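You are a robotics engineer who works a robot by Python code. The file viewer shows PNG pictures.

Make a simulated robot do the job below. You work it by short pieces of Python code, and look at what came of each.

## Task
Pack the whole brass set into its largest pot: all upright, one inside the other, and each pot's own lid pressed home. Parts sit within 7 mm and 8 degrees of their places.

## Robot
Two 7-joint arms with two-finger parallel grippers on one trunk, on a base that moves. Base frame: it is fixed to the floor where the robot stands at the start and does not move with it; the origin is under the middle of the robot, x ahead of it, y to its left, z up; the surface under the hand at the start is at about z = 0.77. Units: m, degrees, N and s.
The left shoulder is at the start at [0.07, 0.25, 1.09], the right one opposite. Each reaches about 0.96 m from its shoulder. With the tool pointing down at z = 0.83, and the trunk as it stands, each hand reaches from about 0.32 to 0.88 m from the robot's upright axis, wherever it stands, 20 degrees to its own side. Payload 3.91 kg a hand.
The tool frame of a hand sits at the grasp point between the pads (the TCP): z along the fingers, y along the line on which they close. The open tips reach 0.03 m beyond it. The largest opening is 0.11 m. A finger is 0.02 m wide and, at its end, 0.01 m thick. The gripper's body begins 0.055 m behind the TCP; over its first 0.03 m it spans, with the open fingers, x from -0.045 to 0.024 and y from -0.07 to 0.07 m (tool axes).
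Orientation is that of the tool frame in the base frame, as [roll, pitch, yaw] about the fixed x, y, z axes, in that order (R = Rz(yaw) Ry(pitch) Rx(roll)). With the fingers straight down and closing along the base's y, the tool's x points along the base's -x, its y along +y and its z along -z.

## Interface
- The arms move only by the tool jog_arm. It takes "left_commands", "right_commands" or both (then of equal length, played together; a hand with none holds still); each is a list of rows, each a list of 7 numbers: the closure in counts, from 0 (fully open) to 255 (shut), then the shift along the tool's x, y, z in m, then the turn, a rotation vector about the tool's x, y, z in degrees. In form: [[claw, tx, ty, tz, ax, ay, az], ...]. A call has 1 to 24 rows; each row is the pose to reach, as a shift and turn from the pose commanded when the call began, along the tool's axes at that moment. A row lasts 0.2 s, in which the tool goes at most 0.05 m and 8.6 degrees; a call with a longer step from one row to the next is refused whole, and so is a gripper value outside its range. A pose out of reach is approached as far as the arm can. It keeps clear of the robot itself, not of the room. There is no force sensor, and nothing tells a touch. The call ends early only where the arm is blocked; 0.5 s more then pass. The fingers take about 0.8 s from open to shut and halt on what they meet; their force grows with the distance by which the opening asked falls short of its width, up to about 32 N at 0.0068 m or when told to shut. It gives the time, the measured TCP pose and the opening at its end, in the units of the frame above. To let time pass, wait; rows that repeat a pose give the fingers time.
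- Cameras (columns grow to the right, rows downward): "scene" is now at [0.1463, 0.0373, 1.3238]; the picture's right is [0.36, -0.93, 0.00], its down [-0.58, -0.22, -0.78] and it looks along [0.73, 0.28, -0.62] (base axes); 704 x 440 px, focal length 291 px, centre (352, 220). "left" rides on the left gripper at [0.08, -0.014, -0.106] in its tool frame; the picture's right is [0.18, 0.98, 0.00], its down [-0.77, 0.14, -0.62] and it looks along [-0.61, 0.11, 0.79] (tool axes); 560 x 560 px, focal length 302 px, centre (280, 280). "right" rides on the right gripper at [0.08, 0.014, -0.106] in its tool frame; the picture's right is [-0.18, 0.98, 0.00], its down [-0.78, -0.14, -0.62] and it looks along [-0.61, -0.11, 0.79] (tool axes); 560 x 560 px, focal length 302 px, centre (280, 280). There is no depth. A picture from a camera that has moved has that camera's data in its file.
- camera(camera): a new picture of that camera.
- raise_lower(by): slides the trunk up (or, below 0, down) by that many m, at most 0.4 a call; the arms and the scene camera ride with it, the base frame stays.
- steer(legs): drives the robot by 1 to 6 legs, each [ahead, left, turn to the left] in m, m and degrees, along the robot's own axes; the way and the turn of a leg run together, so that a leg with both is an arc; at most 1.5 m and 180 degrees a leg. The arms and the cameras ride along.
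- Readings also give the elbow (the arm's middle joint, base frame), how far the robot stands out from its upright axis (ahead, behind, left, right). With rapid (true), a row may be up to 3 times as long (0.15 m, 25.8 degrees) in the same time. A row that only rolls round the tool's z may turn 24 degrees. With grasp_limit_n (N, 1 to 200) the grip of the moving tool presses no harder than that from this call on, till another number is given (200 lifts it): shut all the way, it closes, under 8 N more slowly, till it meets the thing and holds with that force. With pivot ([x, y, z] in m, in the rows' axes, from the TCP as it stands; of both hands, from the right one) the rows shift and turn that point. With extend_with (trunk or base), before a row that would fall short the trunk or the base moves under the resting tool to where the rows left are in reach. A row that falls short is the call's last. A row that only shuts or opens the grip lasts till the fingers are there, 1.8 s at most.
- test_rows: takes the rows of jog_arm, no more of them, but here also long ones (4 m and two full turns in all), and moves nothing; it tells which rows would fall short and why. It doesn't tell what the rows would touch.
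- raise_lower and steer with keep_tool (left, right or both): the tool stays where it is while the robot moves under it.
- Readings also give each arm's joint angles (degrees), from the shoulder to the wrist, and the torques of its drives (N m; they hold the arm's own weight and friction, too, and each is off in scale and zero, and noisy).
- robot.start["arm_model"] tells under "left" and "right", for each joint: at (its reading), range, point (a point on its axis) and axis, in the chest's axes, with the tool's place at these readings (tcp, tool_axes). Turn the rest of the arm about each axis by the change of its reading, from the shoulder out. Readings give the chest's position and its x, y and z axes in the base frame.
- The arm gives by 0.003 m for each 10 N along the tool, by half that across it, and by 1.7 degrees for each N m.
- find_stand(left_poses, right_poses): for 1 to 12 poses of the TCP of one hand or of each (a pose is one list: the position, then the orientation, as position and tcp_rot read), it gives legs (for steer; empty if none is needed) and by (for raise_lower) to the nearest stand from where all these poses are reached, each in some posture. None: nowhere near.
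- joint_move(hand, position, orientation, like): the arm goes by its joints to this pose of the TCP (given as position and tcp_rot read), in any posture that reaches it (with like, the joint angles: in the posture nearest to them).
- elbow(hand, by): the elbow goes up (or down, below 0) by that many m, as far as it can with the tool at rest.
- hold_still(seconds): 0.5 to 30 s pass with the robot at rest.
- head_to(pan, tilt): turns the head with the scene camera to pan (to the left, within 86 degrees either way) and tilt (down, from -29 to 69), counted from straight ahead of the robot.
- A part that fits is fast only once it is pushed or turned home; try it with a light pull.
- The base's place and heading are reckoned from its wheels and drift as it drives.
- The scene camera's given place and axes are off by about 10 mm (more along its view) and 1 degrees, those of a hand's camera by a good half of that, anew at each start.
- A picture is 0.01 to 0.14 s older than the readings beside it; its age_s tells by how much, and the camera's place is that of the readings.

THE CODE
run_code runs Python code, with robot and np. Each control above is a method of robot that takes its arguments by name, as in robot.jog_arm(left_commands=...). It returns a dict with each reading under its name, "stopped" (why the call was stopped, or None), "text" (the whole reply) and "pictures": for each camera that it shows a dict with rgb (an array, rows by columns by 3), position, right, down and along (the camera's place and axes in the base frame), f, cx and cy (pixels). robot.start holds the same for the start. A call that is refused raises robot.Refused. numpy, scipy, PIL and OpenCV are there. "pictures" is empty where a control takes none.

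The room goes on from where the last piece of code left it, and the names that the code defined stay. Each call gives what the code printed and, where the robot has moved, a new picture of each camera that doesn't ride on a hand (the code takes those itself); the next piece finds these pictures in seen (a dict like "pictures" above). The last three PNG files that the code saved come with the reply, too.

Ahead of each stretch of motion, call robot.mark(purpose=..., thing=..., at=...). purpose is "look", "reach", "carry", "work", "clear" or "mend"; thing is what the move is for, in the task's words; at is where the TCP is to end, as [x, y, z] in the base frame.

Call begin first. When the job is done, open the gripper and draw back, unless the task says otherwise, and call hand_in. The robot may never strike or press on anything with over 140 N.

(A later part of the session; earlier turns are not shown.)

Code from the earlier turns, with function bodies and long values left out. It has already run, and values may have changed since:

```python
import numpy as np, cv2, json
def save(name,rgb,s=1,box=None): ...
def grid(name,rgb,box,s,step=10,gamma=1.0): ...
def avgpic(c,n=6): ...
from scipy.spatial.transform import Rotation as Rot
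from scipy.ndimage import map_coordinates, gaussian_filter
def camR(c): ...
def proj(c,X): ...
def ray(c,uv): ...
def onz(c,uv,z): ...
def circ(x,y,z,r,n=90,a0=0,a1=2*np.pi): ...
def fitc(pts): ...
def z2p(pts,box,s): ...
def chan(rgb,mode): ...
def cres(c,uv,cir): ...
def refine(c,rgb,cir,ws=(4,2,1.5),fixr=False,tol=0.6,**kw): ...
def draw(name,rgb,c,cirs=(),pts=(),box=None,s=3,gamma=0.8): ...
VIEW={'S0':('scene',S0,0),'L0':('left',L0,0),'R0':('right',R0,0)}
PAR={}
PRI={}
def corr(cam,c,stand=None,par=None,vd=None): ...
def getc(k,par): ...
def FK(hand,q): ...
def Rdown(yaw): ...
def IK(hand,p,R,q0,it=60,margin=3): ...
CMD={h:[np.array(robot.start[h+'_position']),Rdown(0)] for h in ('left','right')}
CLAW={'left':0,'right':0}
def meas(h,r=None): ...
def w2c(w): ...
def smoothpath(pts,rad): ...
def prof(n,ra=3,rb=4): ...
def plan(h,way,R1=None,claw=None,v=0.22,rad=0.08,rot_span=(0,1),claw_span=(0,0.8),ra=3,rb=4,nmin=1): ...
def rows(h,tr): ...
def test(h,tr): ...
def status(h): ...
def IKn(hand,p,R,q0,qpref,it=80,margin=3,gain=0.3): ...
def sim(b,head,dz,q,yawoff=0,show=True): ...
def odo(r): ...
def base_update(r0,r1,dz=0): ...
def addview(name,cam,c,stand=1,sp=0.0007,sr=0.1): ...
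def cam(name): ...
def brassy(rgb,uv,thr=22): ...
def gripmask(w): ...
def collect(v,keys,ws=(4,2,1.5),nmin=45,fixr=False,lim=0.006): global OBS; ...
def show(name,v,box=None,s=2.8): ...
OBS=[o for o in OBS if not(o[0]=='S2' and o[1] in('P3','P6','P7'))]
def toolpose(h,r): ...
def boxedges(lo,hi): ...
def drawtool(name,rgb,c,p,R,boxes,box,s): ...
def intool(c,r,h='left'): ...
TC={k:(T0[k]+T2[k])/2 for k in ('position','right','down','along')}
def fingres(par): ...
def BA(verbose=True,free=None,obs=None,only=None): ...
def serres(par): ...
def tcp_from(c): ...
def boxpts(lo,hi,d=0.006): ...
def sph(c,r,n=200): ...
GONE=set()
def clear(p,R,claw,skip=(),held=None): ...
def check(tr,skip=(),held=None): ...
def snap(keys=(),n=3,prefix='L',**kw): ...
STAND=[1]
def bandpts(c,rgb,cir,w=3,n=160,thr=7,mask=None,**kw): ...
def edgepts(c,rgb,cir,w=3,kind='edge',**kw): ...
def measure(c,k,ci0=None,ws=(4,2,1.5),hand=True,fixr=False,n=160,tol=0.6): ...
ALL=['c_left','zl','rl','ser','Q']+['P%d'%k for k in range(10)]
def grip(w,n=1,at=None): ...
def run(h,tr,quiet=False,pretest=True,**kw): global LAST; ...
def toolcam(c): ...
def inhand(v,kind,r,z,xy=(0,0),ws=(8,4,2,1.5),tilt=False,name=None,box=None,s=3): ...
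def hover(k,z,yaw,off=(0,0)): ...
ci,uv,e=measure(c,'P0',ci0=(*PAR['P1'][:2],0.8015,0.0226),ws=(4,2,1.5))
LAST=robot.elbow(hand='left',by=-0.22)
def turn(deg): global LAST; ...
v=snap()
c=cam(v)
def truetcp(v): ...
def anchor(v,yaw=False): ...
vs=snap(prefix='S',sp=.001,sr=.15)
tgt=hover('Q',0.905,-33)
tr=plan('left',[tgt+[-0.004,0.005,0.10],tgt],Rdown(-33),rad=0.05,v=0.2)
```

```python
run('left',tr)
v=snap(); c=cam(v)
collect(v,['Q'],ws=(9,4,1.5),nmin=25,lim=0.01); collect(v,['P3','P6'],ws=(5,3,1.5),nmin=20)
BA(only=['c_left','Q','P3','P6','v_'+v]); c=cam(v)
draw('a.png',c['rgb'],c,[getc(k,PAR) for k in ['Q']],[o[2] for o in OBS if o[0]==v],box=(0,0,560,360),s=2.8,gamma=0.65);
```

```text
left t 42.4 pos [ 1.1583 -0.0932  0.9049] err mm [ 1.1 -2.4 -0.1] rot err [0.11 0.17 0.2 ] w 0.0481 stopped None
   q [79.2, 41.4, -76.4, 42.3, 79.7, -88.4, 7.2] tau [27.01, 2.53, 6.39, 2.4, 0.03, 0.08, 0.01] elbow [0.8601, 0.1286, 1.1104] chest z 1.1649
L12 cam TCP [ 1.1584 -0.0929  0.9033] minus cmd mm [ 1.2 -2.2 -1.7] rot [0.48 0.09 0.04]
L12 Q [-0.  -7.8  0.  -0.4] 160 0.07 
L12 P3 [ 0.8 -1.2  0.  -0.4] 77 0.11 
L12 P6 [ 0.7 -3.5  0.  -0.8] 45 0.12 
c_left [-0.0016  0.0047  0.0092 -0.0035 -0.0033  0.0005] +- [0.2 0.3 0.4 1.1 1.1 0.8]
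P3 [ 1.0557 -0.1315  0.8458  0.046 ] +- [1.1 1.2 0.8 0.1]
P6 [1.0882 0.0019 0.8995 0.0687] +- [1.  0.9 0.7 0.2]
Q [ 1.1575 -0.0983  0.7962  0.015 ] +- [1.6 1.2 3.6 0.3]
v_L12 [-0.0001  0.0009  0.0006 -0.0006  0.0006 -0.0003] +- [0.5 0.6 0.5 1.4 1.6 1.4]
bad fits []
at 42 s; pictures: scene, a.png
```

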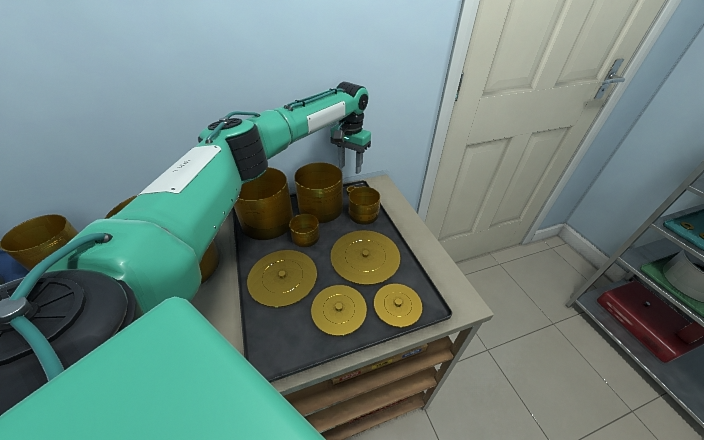

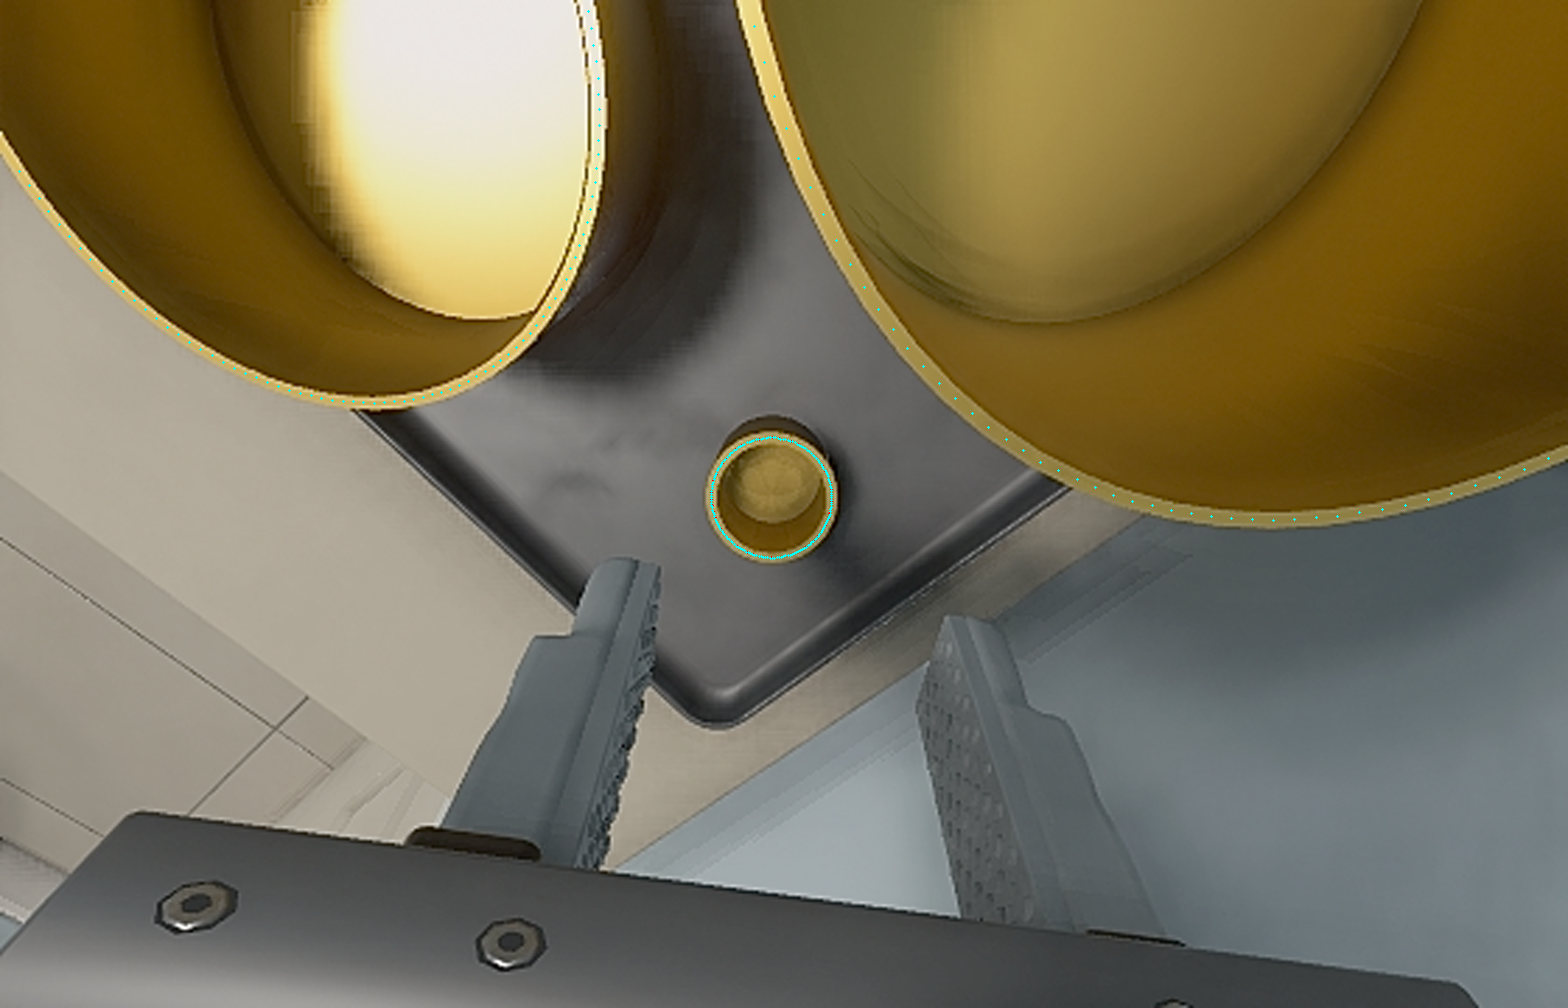

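```python
def basez(c,x,y,r,z0,span=35,w=5,verbose=True):
    # height of the lower outline on the side facing the camera
    az=np.arctan2(c['position'][1]-y,c['position'][0]-x); I=gaussian_filter(c['rgb'].astype(np.float32),(0.6,0.6,0))
    zs=np.arange(z0-0.012,z0+0.0121,0.0002); g=[]
    for z in zs:
        a=[proj(c,circ(x,y,z,r+d,40,az-np.radians(span),az+np.radians(span))) for d in (-0.0004,0.0004)]
        col=[np.stack([map_coordinates(I[...,k],[q[:,1],q[:,0]],order=1) for k in range(3)],1) for q in a]
        g.append(np.linalg.norm(col[0]-col[1],axis=1).mean())
    g=np.array(g); i=np.argmax(g); return round(zs[i],4),round(float(g[i]),1)
print('cup in hand bottom',basez(toolcam(VIEW['L6'][1]),-0.0012,0.0002,0.024,-0.044))
for vv,k in [('L3','P0'),('L4','P0'),('L6','P1'),('L7','P5'),('L9','P5'),('L8','P1'),('L12','Q'),('L10','P6'),('L2','P7'),('L2','P2')]:
    x,y,z,r=PAR[k]; print(vv,k,basez(cam(vv),x,y,r+0.0013,0.774))
for vv in ('S2',vs):
    c=cam(vv); print(proj(c,PAR['Q'][:3]),proj(c,PAR['Q'][:3]+[0,0,0.003]))
    ci,uv,e=measure(c,'Q',ws=(1.5,1),hand=False,fixr=True); print(vv,np.round((ci-PAR['Q'])*1000,1),len(uv))
c=cam('S2'); draw('a.png',c['rgb'],c,[getc(k,PAR) for k in ['Q','P3','P6']],box=(420,180,490,240),s=14,gamma=0.65);
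```

```text
cup in hand bottom (np.float64(-0.0398), 22.1)
L3 P0 (np.float64(0.7786), 23.0)
L4 P0 (np.float64(0.7776), 27.2)
L6 P1 (np.float64(0.7756), 14.3)
L7 P5 (np.float64(0.775), 13.4)
L9 P5 (np.float64(0.7752), 10.0)
L8 P1 (np.float64(0.7754), 9.5)
L12 Q (np.float64(0.7818), 52.0)
L10 P6 (np.float64(0.7776), 44.1)
L2 P7 (np.float64(0.7758), 18.3)
L2 P2 (np.float64(0.7746), 14.9)
[[451.39628044 203.19711451]] [[451.63093358 202.46052975]]
S2 [-2.2  1.1  0.   0. ] 123
[[351.74263639 188.06878277]] [[351.75205835 187.33954688]]
S11 [-1.3  1.2  0.   0. ] 106
at 42 s; pictures: a.png
```

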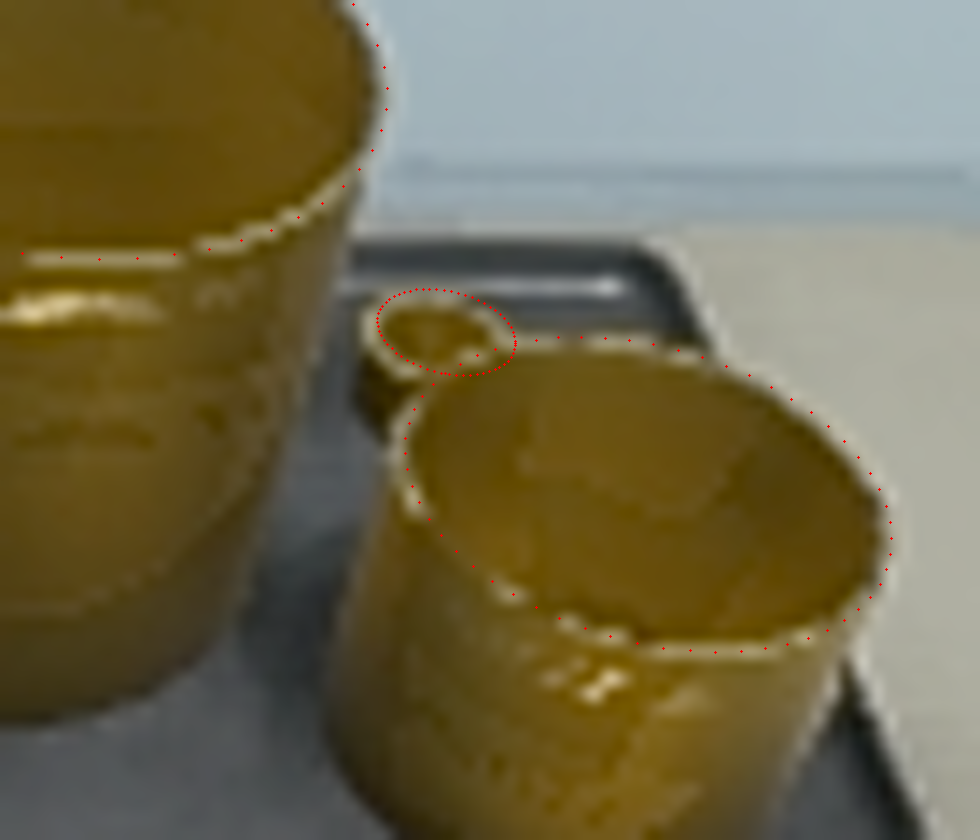

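```python
PRI['Q']=(np.r_[PAR['Q'][:2],0.794,0.0152],np.array([.01,.01,.002,.001])); BA(only=['Q'])
anchor(v)
tgt=hover('Q',0.8195,-33)
tr=plan('left',[np.r_[tgt[:2],0.86],tgt],claw=w2c(0.043),v=0.12,rad=0.02)
check(tr,skip=['Q'])
run('left',tr)
v=snap(); c=cam(v)
collect(v,['Q'],ws=(6,3,1.5),nmin=25,lim=0.01)
BA(only=['Q','v_'+v]); c=cam(v)
inhand(v,'band',PAR['Q'][3],-0.025,ws=(6,3,1.5),name='a.png',box=(150,110,430,330),s=5)
```

```text
Q [ 1.1583 -0.0987  0.7938  0.0152] +- [1.3 1.1 1.9 0.2]
bad fits []
anchor shift mm [-0.4 -2.1 -1.1] rot [ 0.45  0.12 -0.  ]
least clearance (0.0153, 'cam', 'P6') at row 7 of 7 ; end (0.0153, 'cam', 'P6')
left t 44.4 pos [ 1.1603 -0.098   0.821 ] err mm [2.  0.7 1.5] rot err [ 0.17 -0.11  0.2 ] w 0.0428 stopped None
   q [74.5, 37.1, -79.5, 34.3, 82.0, -80.3, 3.9] tau [27.26, 3.88, 5.32, 2.22, 0.04, 0.0, -0.02] elbow [0.853, 0.1028, 1.0773] chest z 1.1601
L13 cam TCP [ 1.1605 -0.0967  0.82  ] minus cmd mm [2.3 2.  0.5] rot [ 0.38 -0.02  0.11]
L13 Q [ 0.3  1.2  0.  -0. ] 160 0.07 
Q [ 1.1584 -0.0985  0.7935  0.0152] +- [1.2 1.1 1.6 0.1]
v_L13 [-0.0003 -0.0006  0.0001 -0.0005  0.0001 -0.0003] +- [0.5 0.5 0.6 1.7 1.7 1.7]
bad fits []
in hand (ahead, left, up) mm [ -0.1  -0.4 -26.6] n 200 rms 0.08
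at 44 s; pictures: scene, a.png
```

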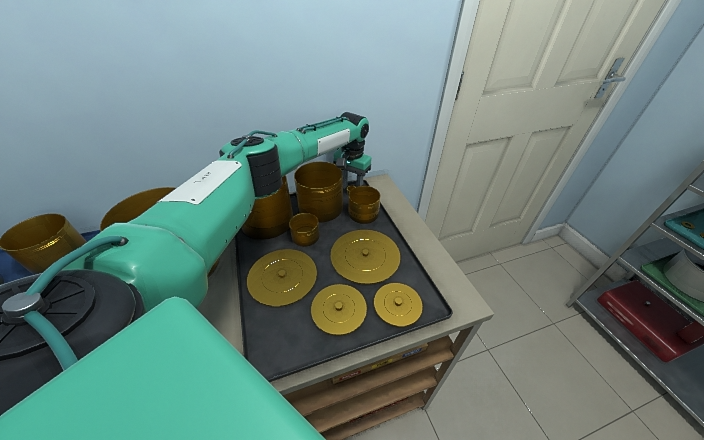

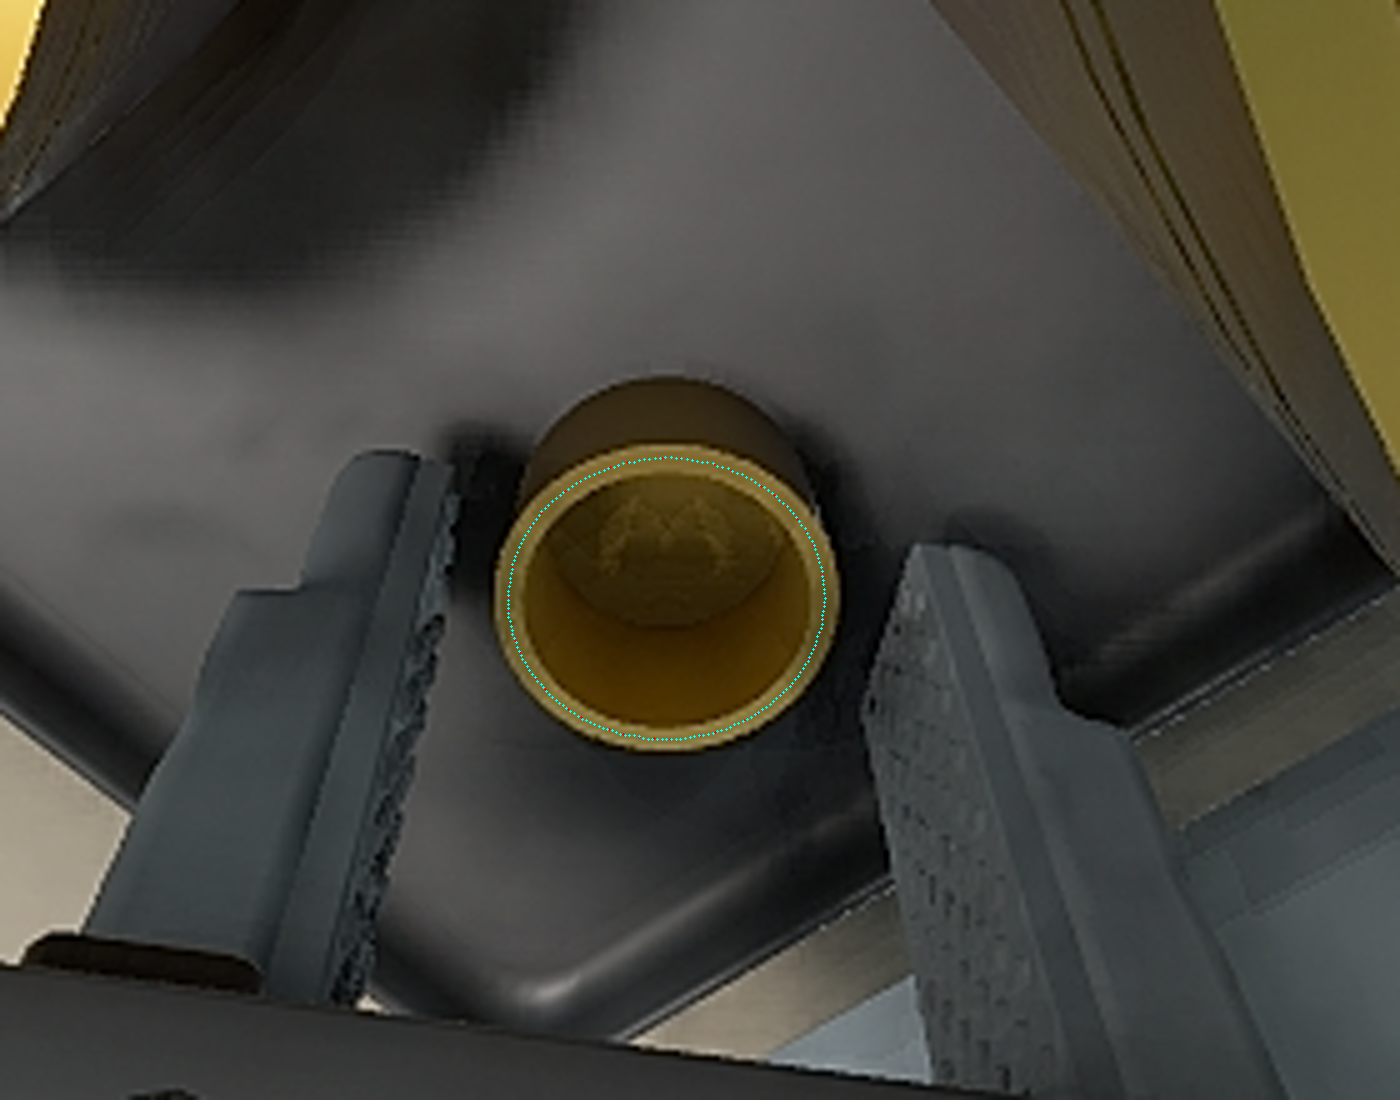

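```python
anchor(v)
p0=CMD['left'][0].copy(); R=CMD['left'][1]; p1=p0-[0,0,0.0015]
tr=[(w2c(0.039),p1,R),(w2c(0.028),p1,R)]
run('left',tr,grasp_limit_n=12)
v=snap()
inhand(v,'band',PAR['Q'][3],-0.025,ws=(4,3,1.5),tilt=True,name='a.png',box=(150,110,430,330),s=5)
```

```text
anchor shift mm [0.4 0.3 0.7] rot [ 0.35 -0.01  0.05]
left t 46.1 pos [ 1.1609 -0.0988  0.8176] err mm [ 2.2 -0.4 -1.1] rot err [0.19 0.11 0.2 ] w 0.0318 stopped None
   q [74.4, 36.7, -79.2, 33.5, 82.1, -80.3, 3.4] tau [28.05, 3.76, 5.4, 1.58, 0.04, -0.11, -0.01] elbow [0.8517, 0.1004, 1.0766] chest z 1.1601
L14 cam TCP [ 1.1617 -0.0966  0.8176] minus cmd mm [ 3.1  1.8 -1. ] rot [ 0.4   0.2  -0.01]
in hand (ahead, left, up) mm [  0.4   0.2 -24.8] n 182 rms 0.19 | with tilt: [  0.8   0.3 -25.6] tilt deg [-0.5 -1.2] +- [0.2 0.2] rms 0.14
at 46 s; pictures: scene, a.png
```

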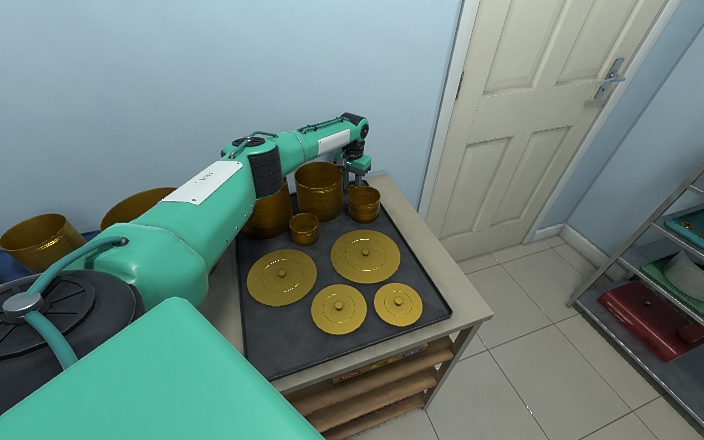

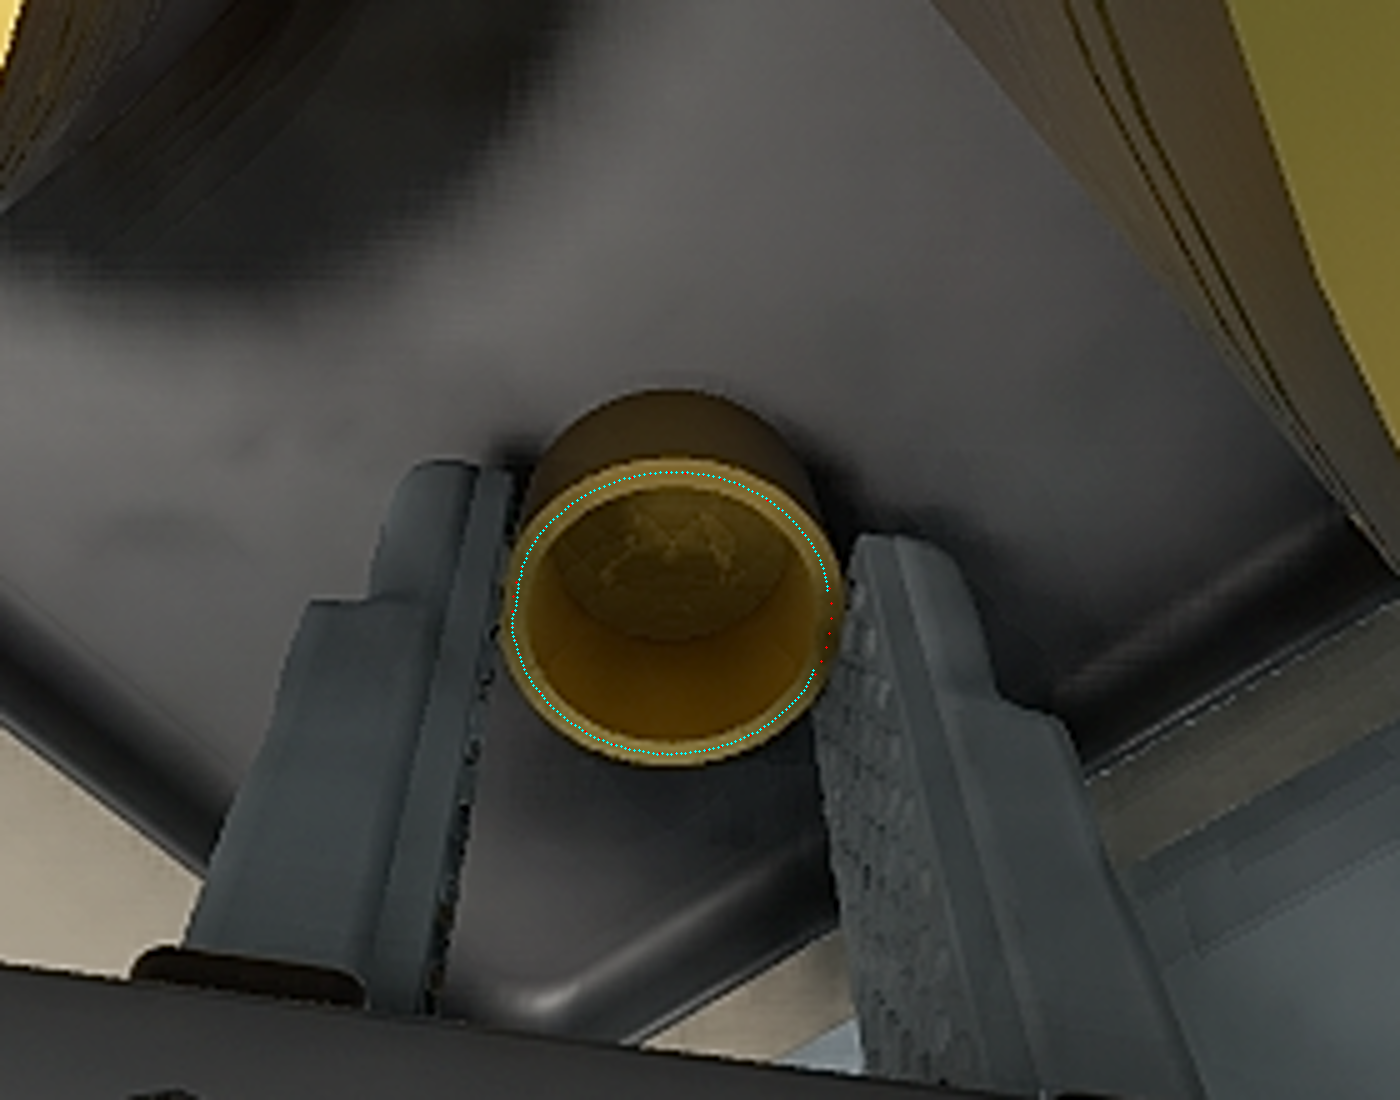

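```python
GONE.add('Q')
p0=CMD['left'][0].copy()
tr=plan('left',[p0+[0,0,0.10],p0+[-0.01,0,0.19],(1.04,-0.01,1.02)],Rdown(-15),rad=0.07,rot_span=(0.5,1),v=0.22)
check(tr,held=(0.017,0.014))
robot.mark(purpose="carry",thing="smallest brass pot",at=[float(x) for x in np.r_[PAR['P1'][:2],0.834]])
run('left',tr)
turn(20)
pm,Rm=meas('left'); CMD['left'][0]=pm.copy()
yaw=np.degrees(Rot.from_matrix(Rm@CMD['left'][1].T).as_rotvec()[2]); CMD['left'][1]=Rot.from_euler('z',yaw,degrees=True).as_matrix()@CMD['left'][1]
tgt=hover('P1',0.895,80)
tr=plan('left',[(0.86,0.50,1.02),tgt+[0,-0.008,0.10],tgt],Rdown(80),rad=0.09,rot_span=(0,0.8),v=0.24)
check(tr,held=(0.017,0.014))
run('left',tr)
v=snap(); c=cam(v)
inhand(v,'band',PAR['Q'][3],-0.025,ws=(4,3,1.5),tilt=True)
draw('a.png',c['rgb'],c,[getc(k,PAR) for k in PAR if k[0] in 'LPQ' and k not in GONE],box=(0,0,560,360),s=2.8,gamma=0.65);
```

```text
least clearance (0.0198, 'body', 'P6') at row 1 of 11 ; end (0.0765, 'held', 'P6')
left t 48.7 pos [ 1.0406 -0.0092  1.0208] err mm [0.6 0.8 0.8] rot err [ 0.17 -0.15  0.1 ] w 0.0318 stopped None
   q [86.2, 65.6, -76.8, 84.9, 87.4, -99.5, 43.9] tau [18.99, 0.39, 9.44, 1.02, 0.13, -0.07, -0.1] elbow [0.8296, 0.2926, 1.1515] chest z 1.1591
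odo [0.2475, -0.0067, -20.1]
left t 50.3 pos [0.9939 0.2609 1.0206] err mm [3.1 0.3 0.6] rot err [-0.01  0.1   0.4 ] w 0.0318 stopped None
   q [86.1, 65.6, -76.7, 84.7, 87.5, -99.5, 43.8] tau [20.11, 0.73, 9.4, 0.61, -0.04, -0.07, 0.02] elbow [0.6949, 0.4746, 1.1476] chest z 1.1591
least clearance (0.0188, 'back', 'P8') at row 15 of 15 ; end (0.0188, 'back', 'P8')
left t 53.9 pos [0.7733 0.6893 0.8961] err mm [0.4 2.4 1.1] rot err [ 0.05  0.3  -0.2 ] w 0.0318 stopped None
   q [80.4, 109.6, -96.1, 79.7, 96.0, -75.8, 68.9] tau [0.7, 3.84, 9.49, -0.58, 0.11, 0.01, 0.02] elbow [0.4233, 0.6023, 1.1732] chest z 1.1581
L15 cam TCP [0.7726 0.6896 0.8947] minus cmd mm [-0.3  2.7 -0.3] rot [-0.23  0.34 -0.35]
in hand (ahead, left, up) mm [  0.5   0.1 -24.9] n 142 rms 0.15 | with tilt: [  1.    0.2 -25.9] tilt deg [-0.4 -1.3] +- [0.2 0.3] rms 0.12
at 54 s; pictures: scene, a.png
```

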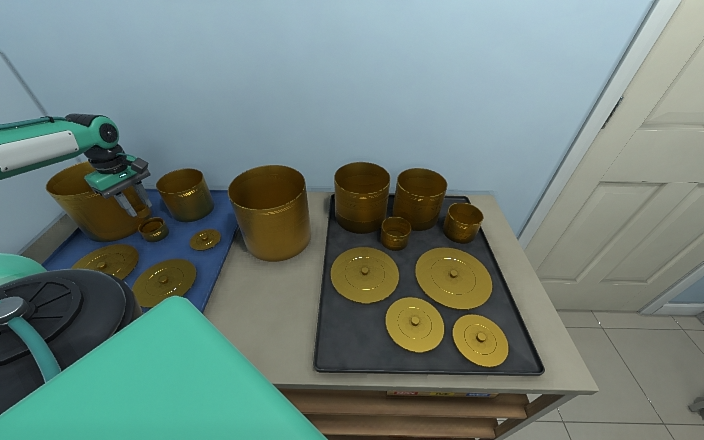

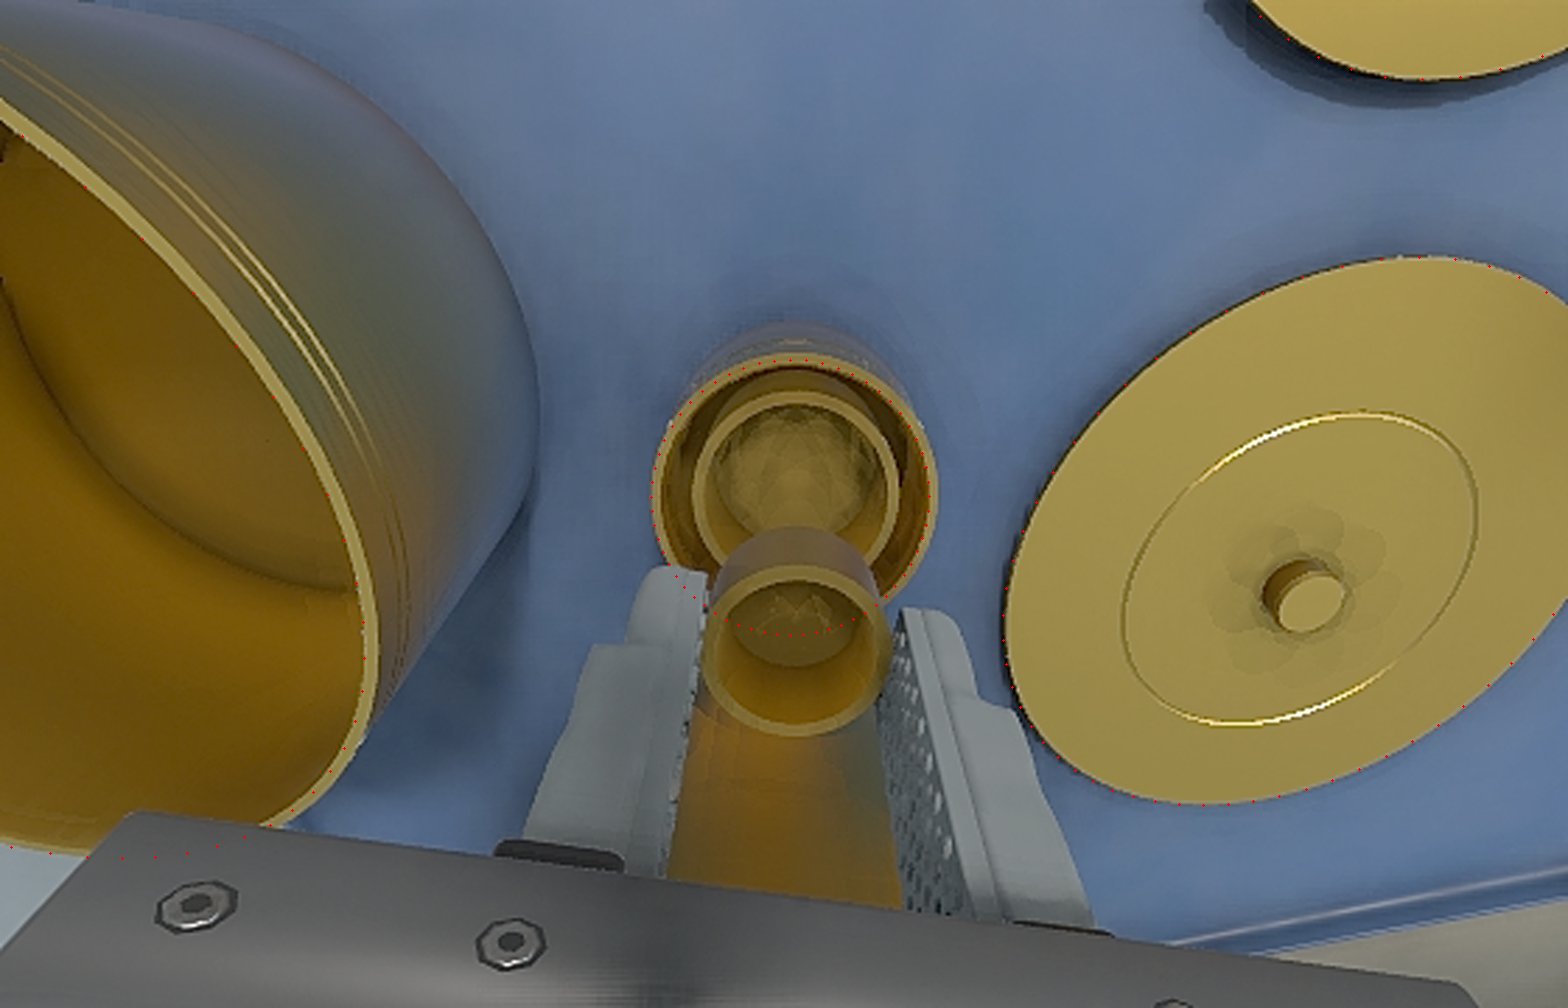

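```python
collect(v,['P1','P5','L7','L6'],ws=(4,2,1.5),nmin=25)
vs=snap(prefix='S',sp=.001,sr=.15); collect(vs,['L2','L4','L5','L6','L8','L9'],ws=(3,2,1.5))
BA(only=['c_left','P1','s_3','v_'+v])
anchor(v,yaw=True)
tgt=hover('P1',0.8435,80)
tr=plan('left',[np.r_[tgt[:2],0.87],tgt],v=0.09,rad=0.02)
check(tr,skip=['P1'])
run('left',tr)
v=snap()
ci=inhand(v,'band',PAR['P1'][3],-0.0335,ws=(4,2,1.5),name='a.png',box=(150,110,430,330),s=5)
```

```text
L15 P1 [-0.9 -0.3  0.  -0. ] 111 0.13 
L15 P5 [-1.3 -0.4  0.  -0.2] 42 0.09 
L15 L7 [-0.7 -0.2  0.  -0.2] 129 0.15 
L15 L6 [-1.2 -0.3  0.   0.2] 22 0.12 SKIP
S16 L2 [1.5 0.6 0.  0. ] 138 0.16 
S16 L4 [ 0.8 -0.1  0.   0.1] 160 0.1 
S16 L5 [0.9 0.1 0.  0.2] 160 0.12 
S16 L6 [1.4 0.7 0.  0.1] 84 0.18 
S16 L8 [0.9 0.1 0.  0.1] 160 0.14 
S16 L9 [ 1.  -0.1  0.   0. ] 160 0.1 
c_left [-0.0016  0.0047  0.0092 -0.0037 -0.0031  0.0003] +- [0.2 0.3 0.4 1.1 1.1 0.8]
P1 [0.7729 0.687  0.8097 0.031 ] +- [0.4 0.4 0.8 0.1]
s_3 [ 0.0007 -0.0001  0.0001] +- [1.1 1.3 1.5]
v_L15 [ 0.0003  0.0001  0.0003  0.0006 -0.0005  0.0007] +- [0.7 0.6 0.3 1.4 1.3 1.4]
bad fits []
anchor shift mm [ 0.5  2.8 -0. ] rot [-0.2   0.31 -0.31]
least clearance (0.0116, 'back', 'P8') at row 2 of 5 ; end (0.0125, 'back', 'P8')
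left t 55.5 pos [0.774  0.6842 0.8438] err mm [ 1.1 -2.8  0.3] rot err [0.07 0.39 0.11] w 0.0318 stopped None
   q [79.0, 107.2, -103.1, 78.5, 98.5, -67.8, 68.9] tau [1.37, 4.79, 8.57, -0.73, 0.04, -0.01, -0.05] elbow [0.441, 0.6011, 1.1721] chest z 1.1581
L17 cam TCP [0.7722 0.6851 0.843 ] minus cmd mm [-0.7 -1.9 -0.5] rot [-0.19  0.48 -0.  ]
in hand (ahead, left, up) mm [  1.9   0.2 -33.6] n 128 rms 0.25
at 56 s; pictures: scene, a.png
```

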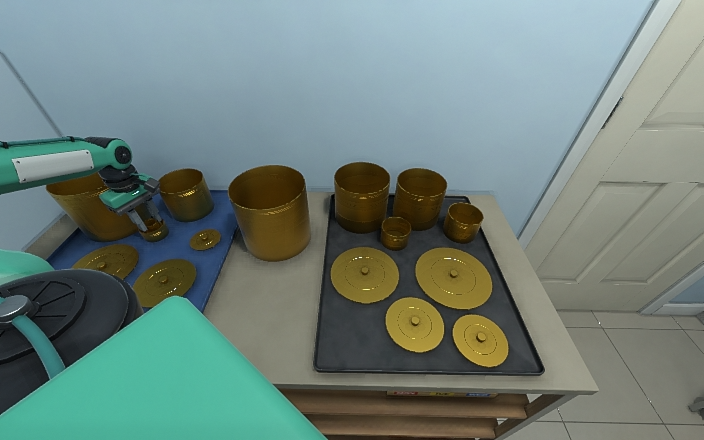

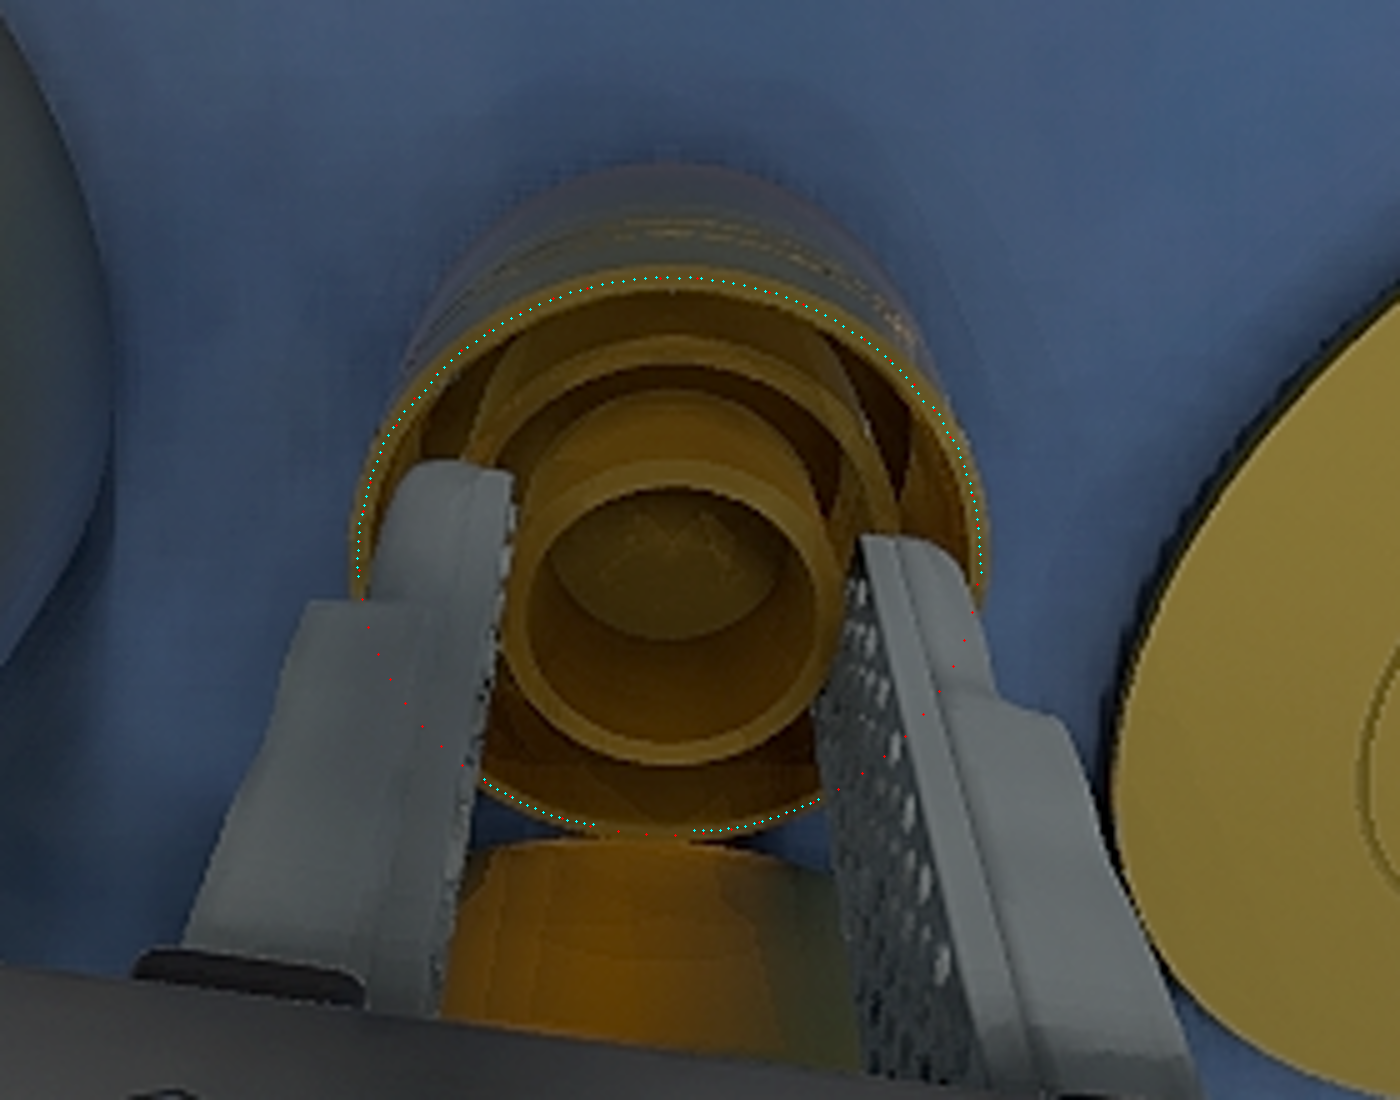

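```python
def hv(a,l,u):
    R=CMD['left'][1]; f=-R[:,0].copy(); f[2]=0; f/=np.linalg.norm(f); return f*a+np.array([-f[1],f[0],0])*l+np.array([0,0,u])
p0=CMD['left'][0].copy(); R=CMD['left'][1]; cl=CLAW['left']
tr=[(cl,p0+hv(.0022,.0001,-.001),R),(cl,p0+hv(.0022,.0001,-.005),R),(cl,p0+hv(.0022,.0001,-.0102),R)]
run('left',tr)
v=snap()
ci=inhand(v,'band',PAR['P1'][3],-0.0235,ws=(4,2,1.5),name='a.png',box=(150,110,430,330),s=5)
```

```text
left t 57.3 pos [0.773  0.6869 0.8339] err mm [-0.2 -2.3  0.6] rot err [0.04 0.2  0.01] w 0.0318 stopped None
   q [78.7, 106.6, -104.6, 77.4, 99.4, -66.2, 68.0] tau [1.12, 5.8, 7.16, -1.34, -0.12, 0.02, -0.01] elbow [0.4469, 0.6009, 1.1732] chest z 1.1581
L18 cam TCP [0.7729 0.6879 0.8341] minus cmd mm [-0.3 -1.3  0.8] rot [-0.15  0.3  -0.06]
in hand (ahead, left, up) mm [ -1.3  -0.1 -24.1] n 114 rms 0.23
at 57 s; pictures: scene, a.png
```

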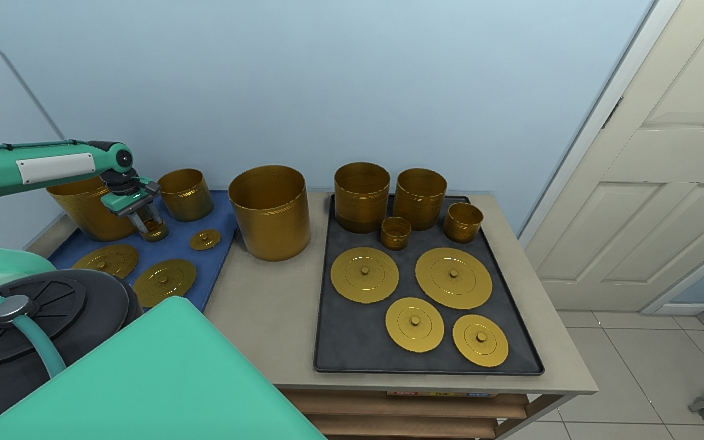

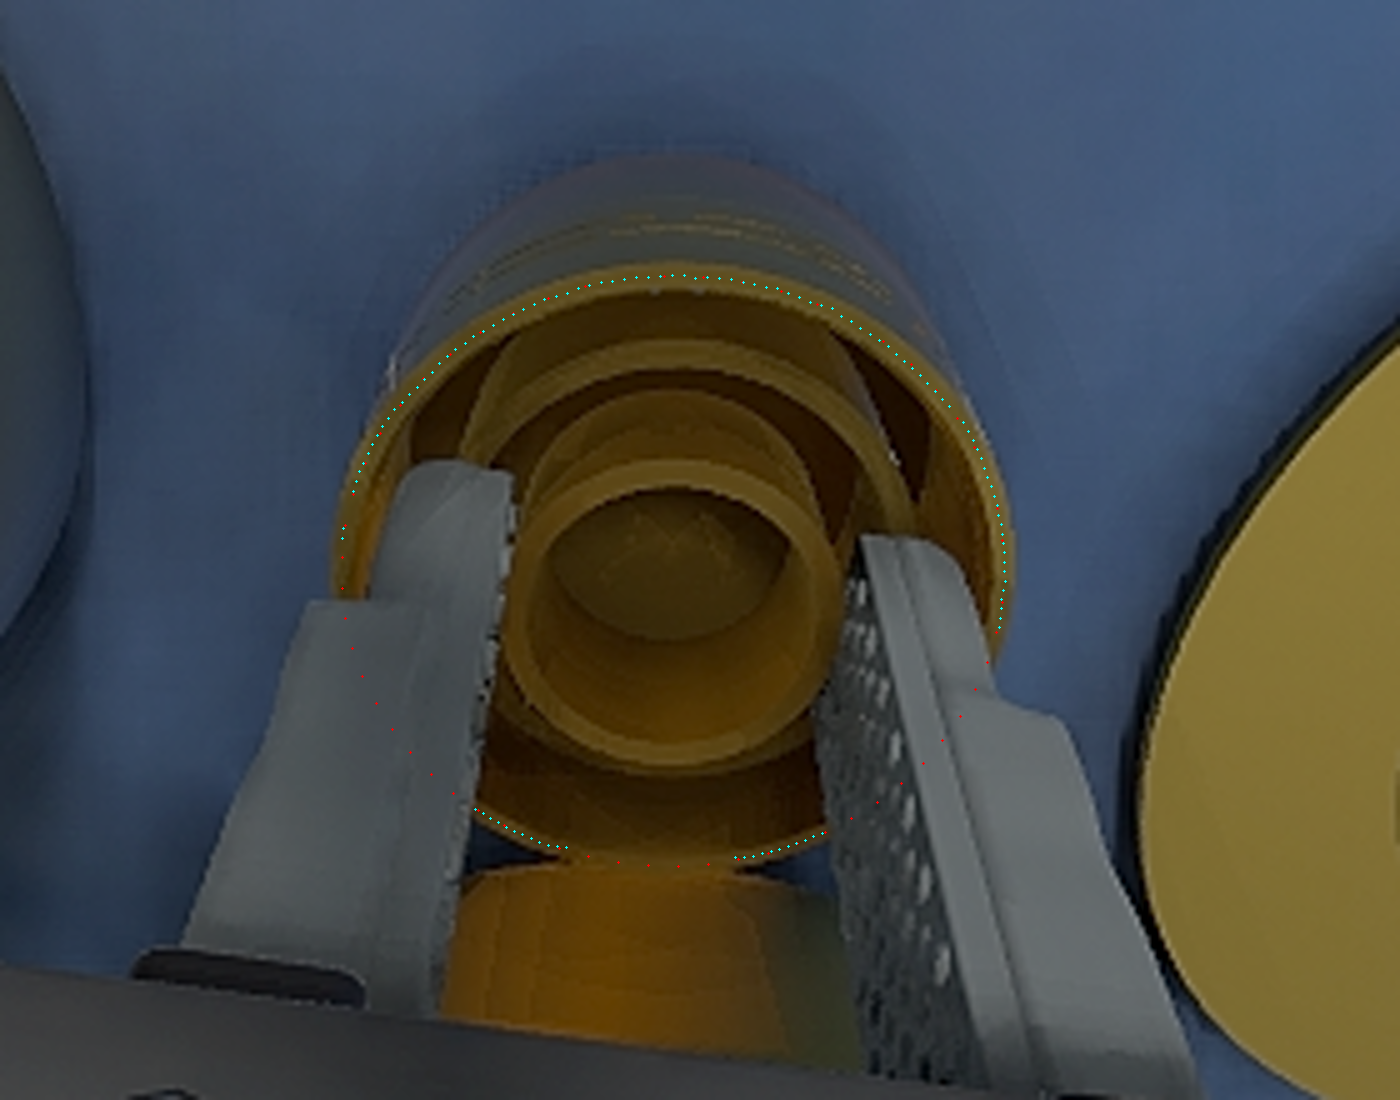

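```python
anchor(v)
robot.mark(purpose="clear",thing="smallest brass pot",at=[0.77,0.685,0.93])
p0=CMD['left'][0].copy()
tr=grip(0.0348); CLAW['left']=w2c(0.0348)
tr+=plan('left',[p0+[0,0,0.05],p0+[-0.01,-0.003,0.09]],v=0.15,rad=0.03)
check(tr,skip=['P1'])
run('left',tr)
v=snap(); c=cam(v)
ci1,uv,e=measure(c,'P1',ws=(4,2,1.5)); print('P1',np.round((ci1-PAR['P1'])*1000,1),len(uv))
ci,uv,e=measure(c,'P0',ci0=(*PAR['P1'][:2],0.8015,0.0227),ws=(4,2,1.5)); print('cup offset mm',np.round((ci[:2]-ci1[:2])*1000,1),ci[3],len(uv))
ci,uv,e=measure(c,'P0',ci0=(*PAR['P1'][:2],0.7995,0.0152),ws=(4,2,1.5)); print('tiny offset mm',np.round((ci[:2]-ci1[:2])*1000,1),ci[3],len(uv))
draw('a.png',c['rgb'],c,[],box=(180,90,420,280),s=5,gamma=0.65);
```

```text
anchor shift mm [ 0.3 -1.3  0.8] rot [-0.15  0.3  -0.05]
least clearance (0.0107, 'body', 'P5') at row 1 of 6 ; end (0.0461, 'back', 'P8')
left t 59.0 pos [0.7625 0.6863 0.9235] err mm [-1.   1.4 -0.6] rot err [-0.08  0.12  0.41] w 0.0339 stopped None
   q [79.3, 112.1, -91.5, 82.6, 95.6, -79.4, 69.7] tau [-0.48, 5.21, 9.81, -0.12, 0.1, -0.07, 0.01] elbow [0.4066, 0.6011, 1.1817] chest z 1.1576
L19 cam TCP [0.7621 0.6863 0.9235] minus cmd mm [-1.4  1.5 -0.6] rot [-0.22  0.28  0.23]
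P1 [0. 0. 0. 0.] 2
cup offset mm [4.  2.2] 0.022811121375057173 12
tiny offset mm [ 17881.9 -66344.9] 68.72511443217043 0
at 59 s; pictures: scene, a.png
```

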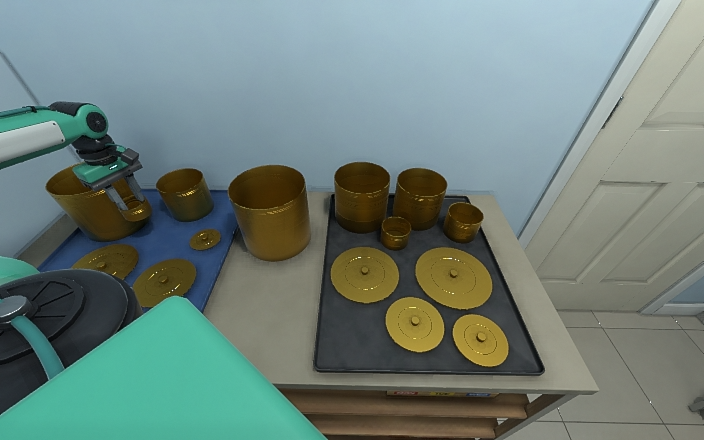

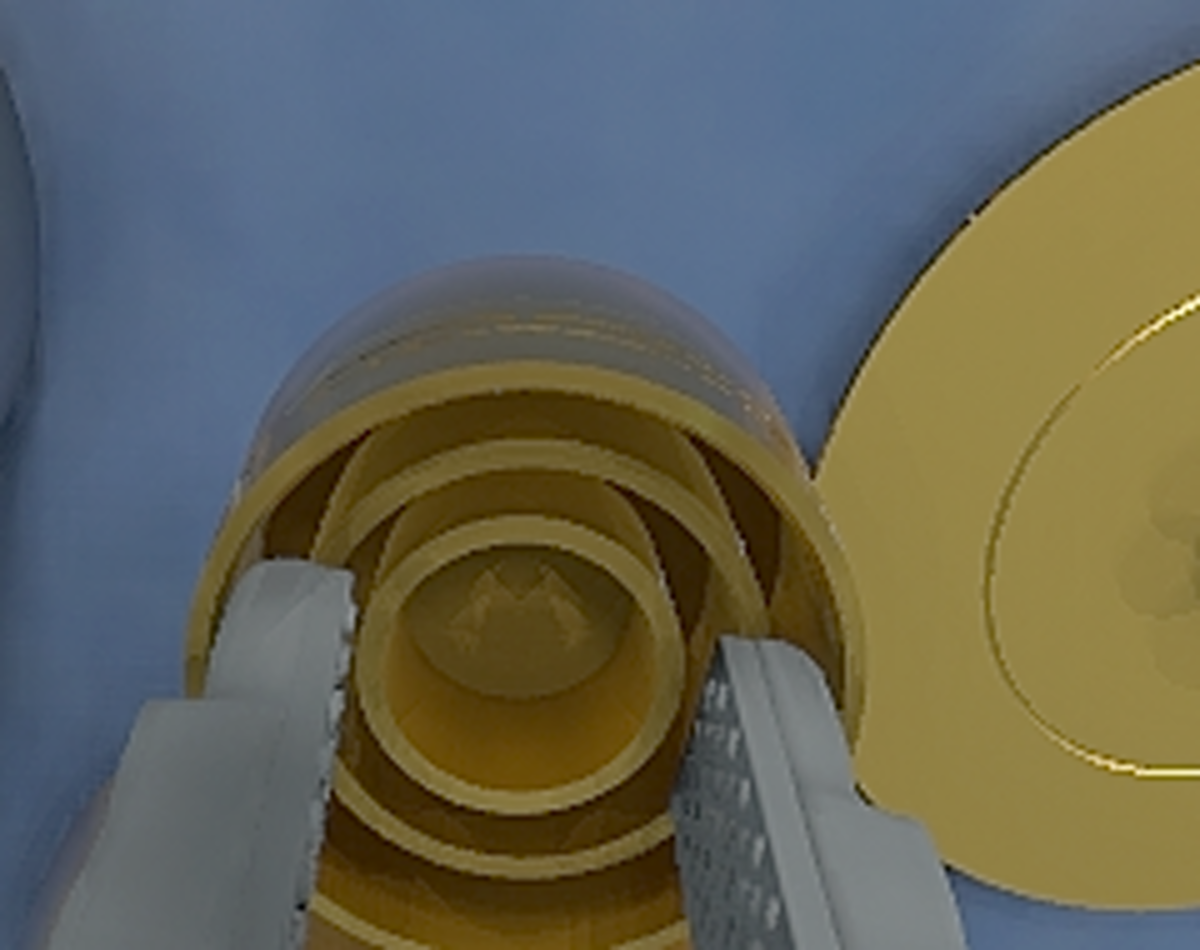

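```python
ci=inhand(v,'band',PAR['P1'][3],-0.0241,xy=(-0.0005,0),ws=(4,2,1.5),tilt=True,name='a.png',box=(150,110,430,330),s=5)
inhand(v,'band',0.0227,-0.0325,ws=(4,2,1.5),tilt=True)
inhand(v,'band',0.0152,-0.034,xy=(0,-0.0015),ws=(5,2,1.5),tilt=True)
```

```text
in hand (ahead, left, up) mm [ -1.3   0.  -24.1] n 116 rms 0.24 | with tilt: [ -1.2   0.1 -24.2] tilt deg [-0.2 -0.1] +- [0.2 0.2] rms 0.24
in hand (ahead, left, up) mm [ -0.4   0.7 -32.1] n 125 rms 0.16 | with tilt: [ -0.1   0.8 -32.6] tilt deg [-0.2 -0.5] +- [0.2 0.3] rms 0.15
in hand (ahead, left, up) mm [  0.4   0.1 -34.4] n 168 rms 0.16 | with tilt: [  0.7   0.1 -35. ] tilt deg [-0.2 -1. ] +- [0.2 0.3] rms 0.13
at 59 s; pictures: a.png
```

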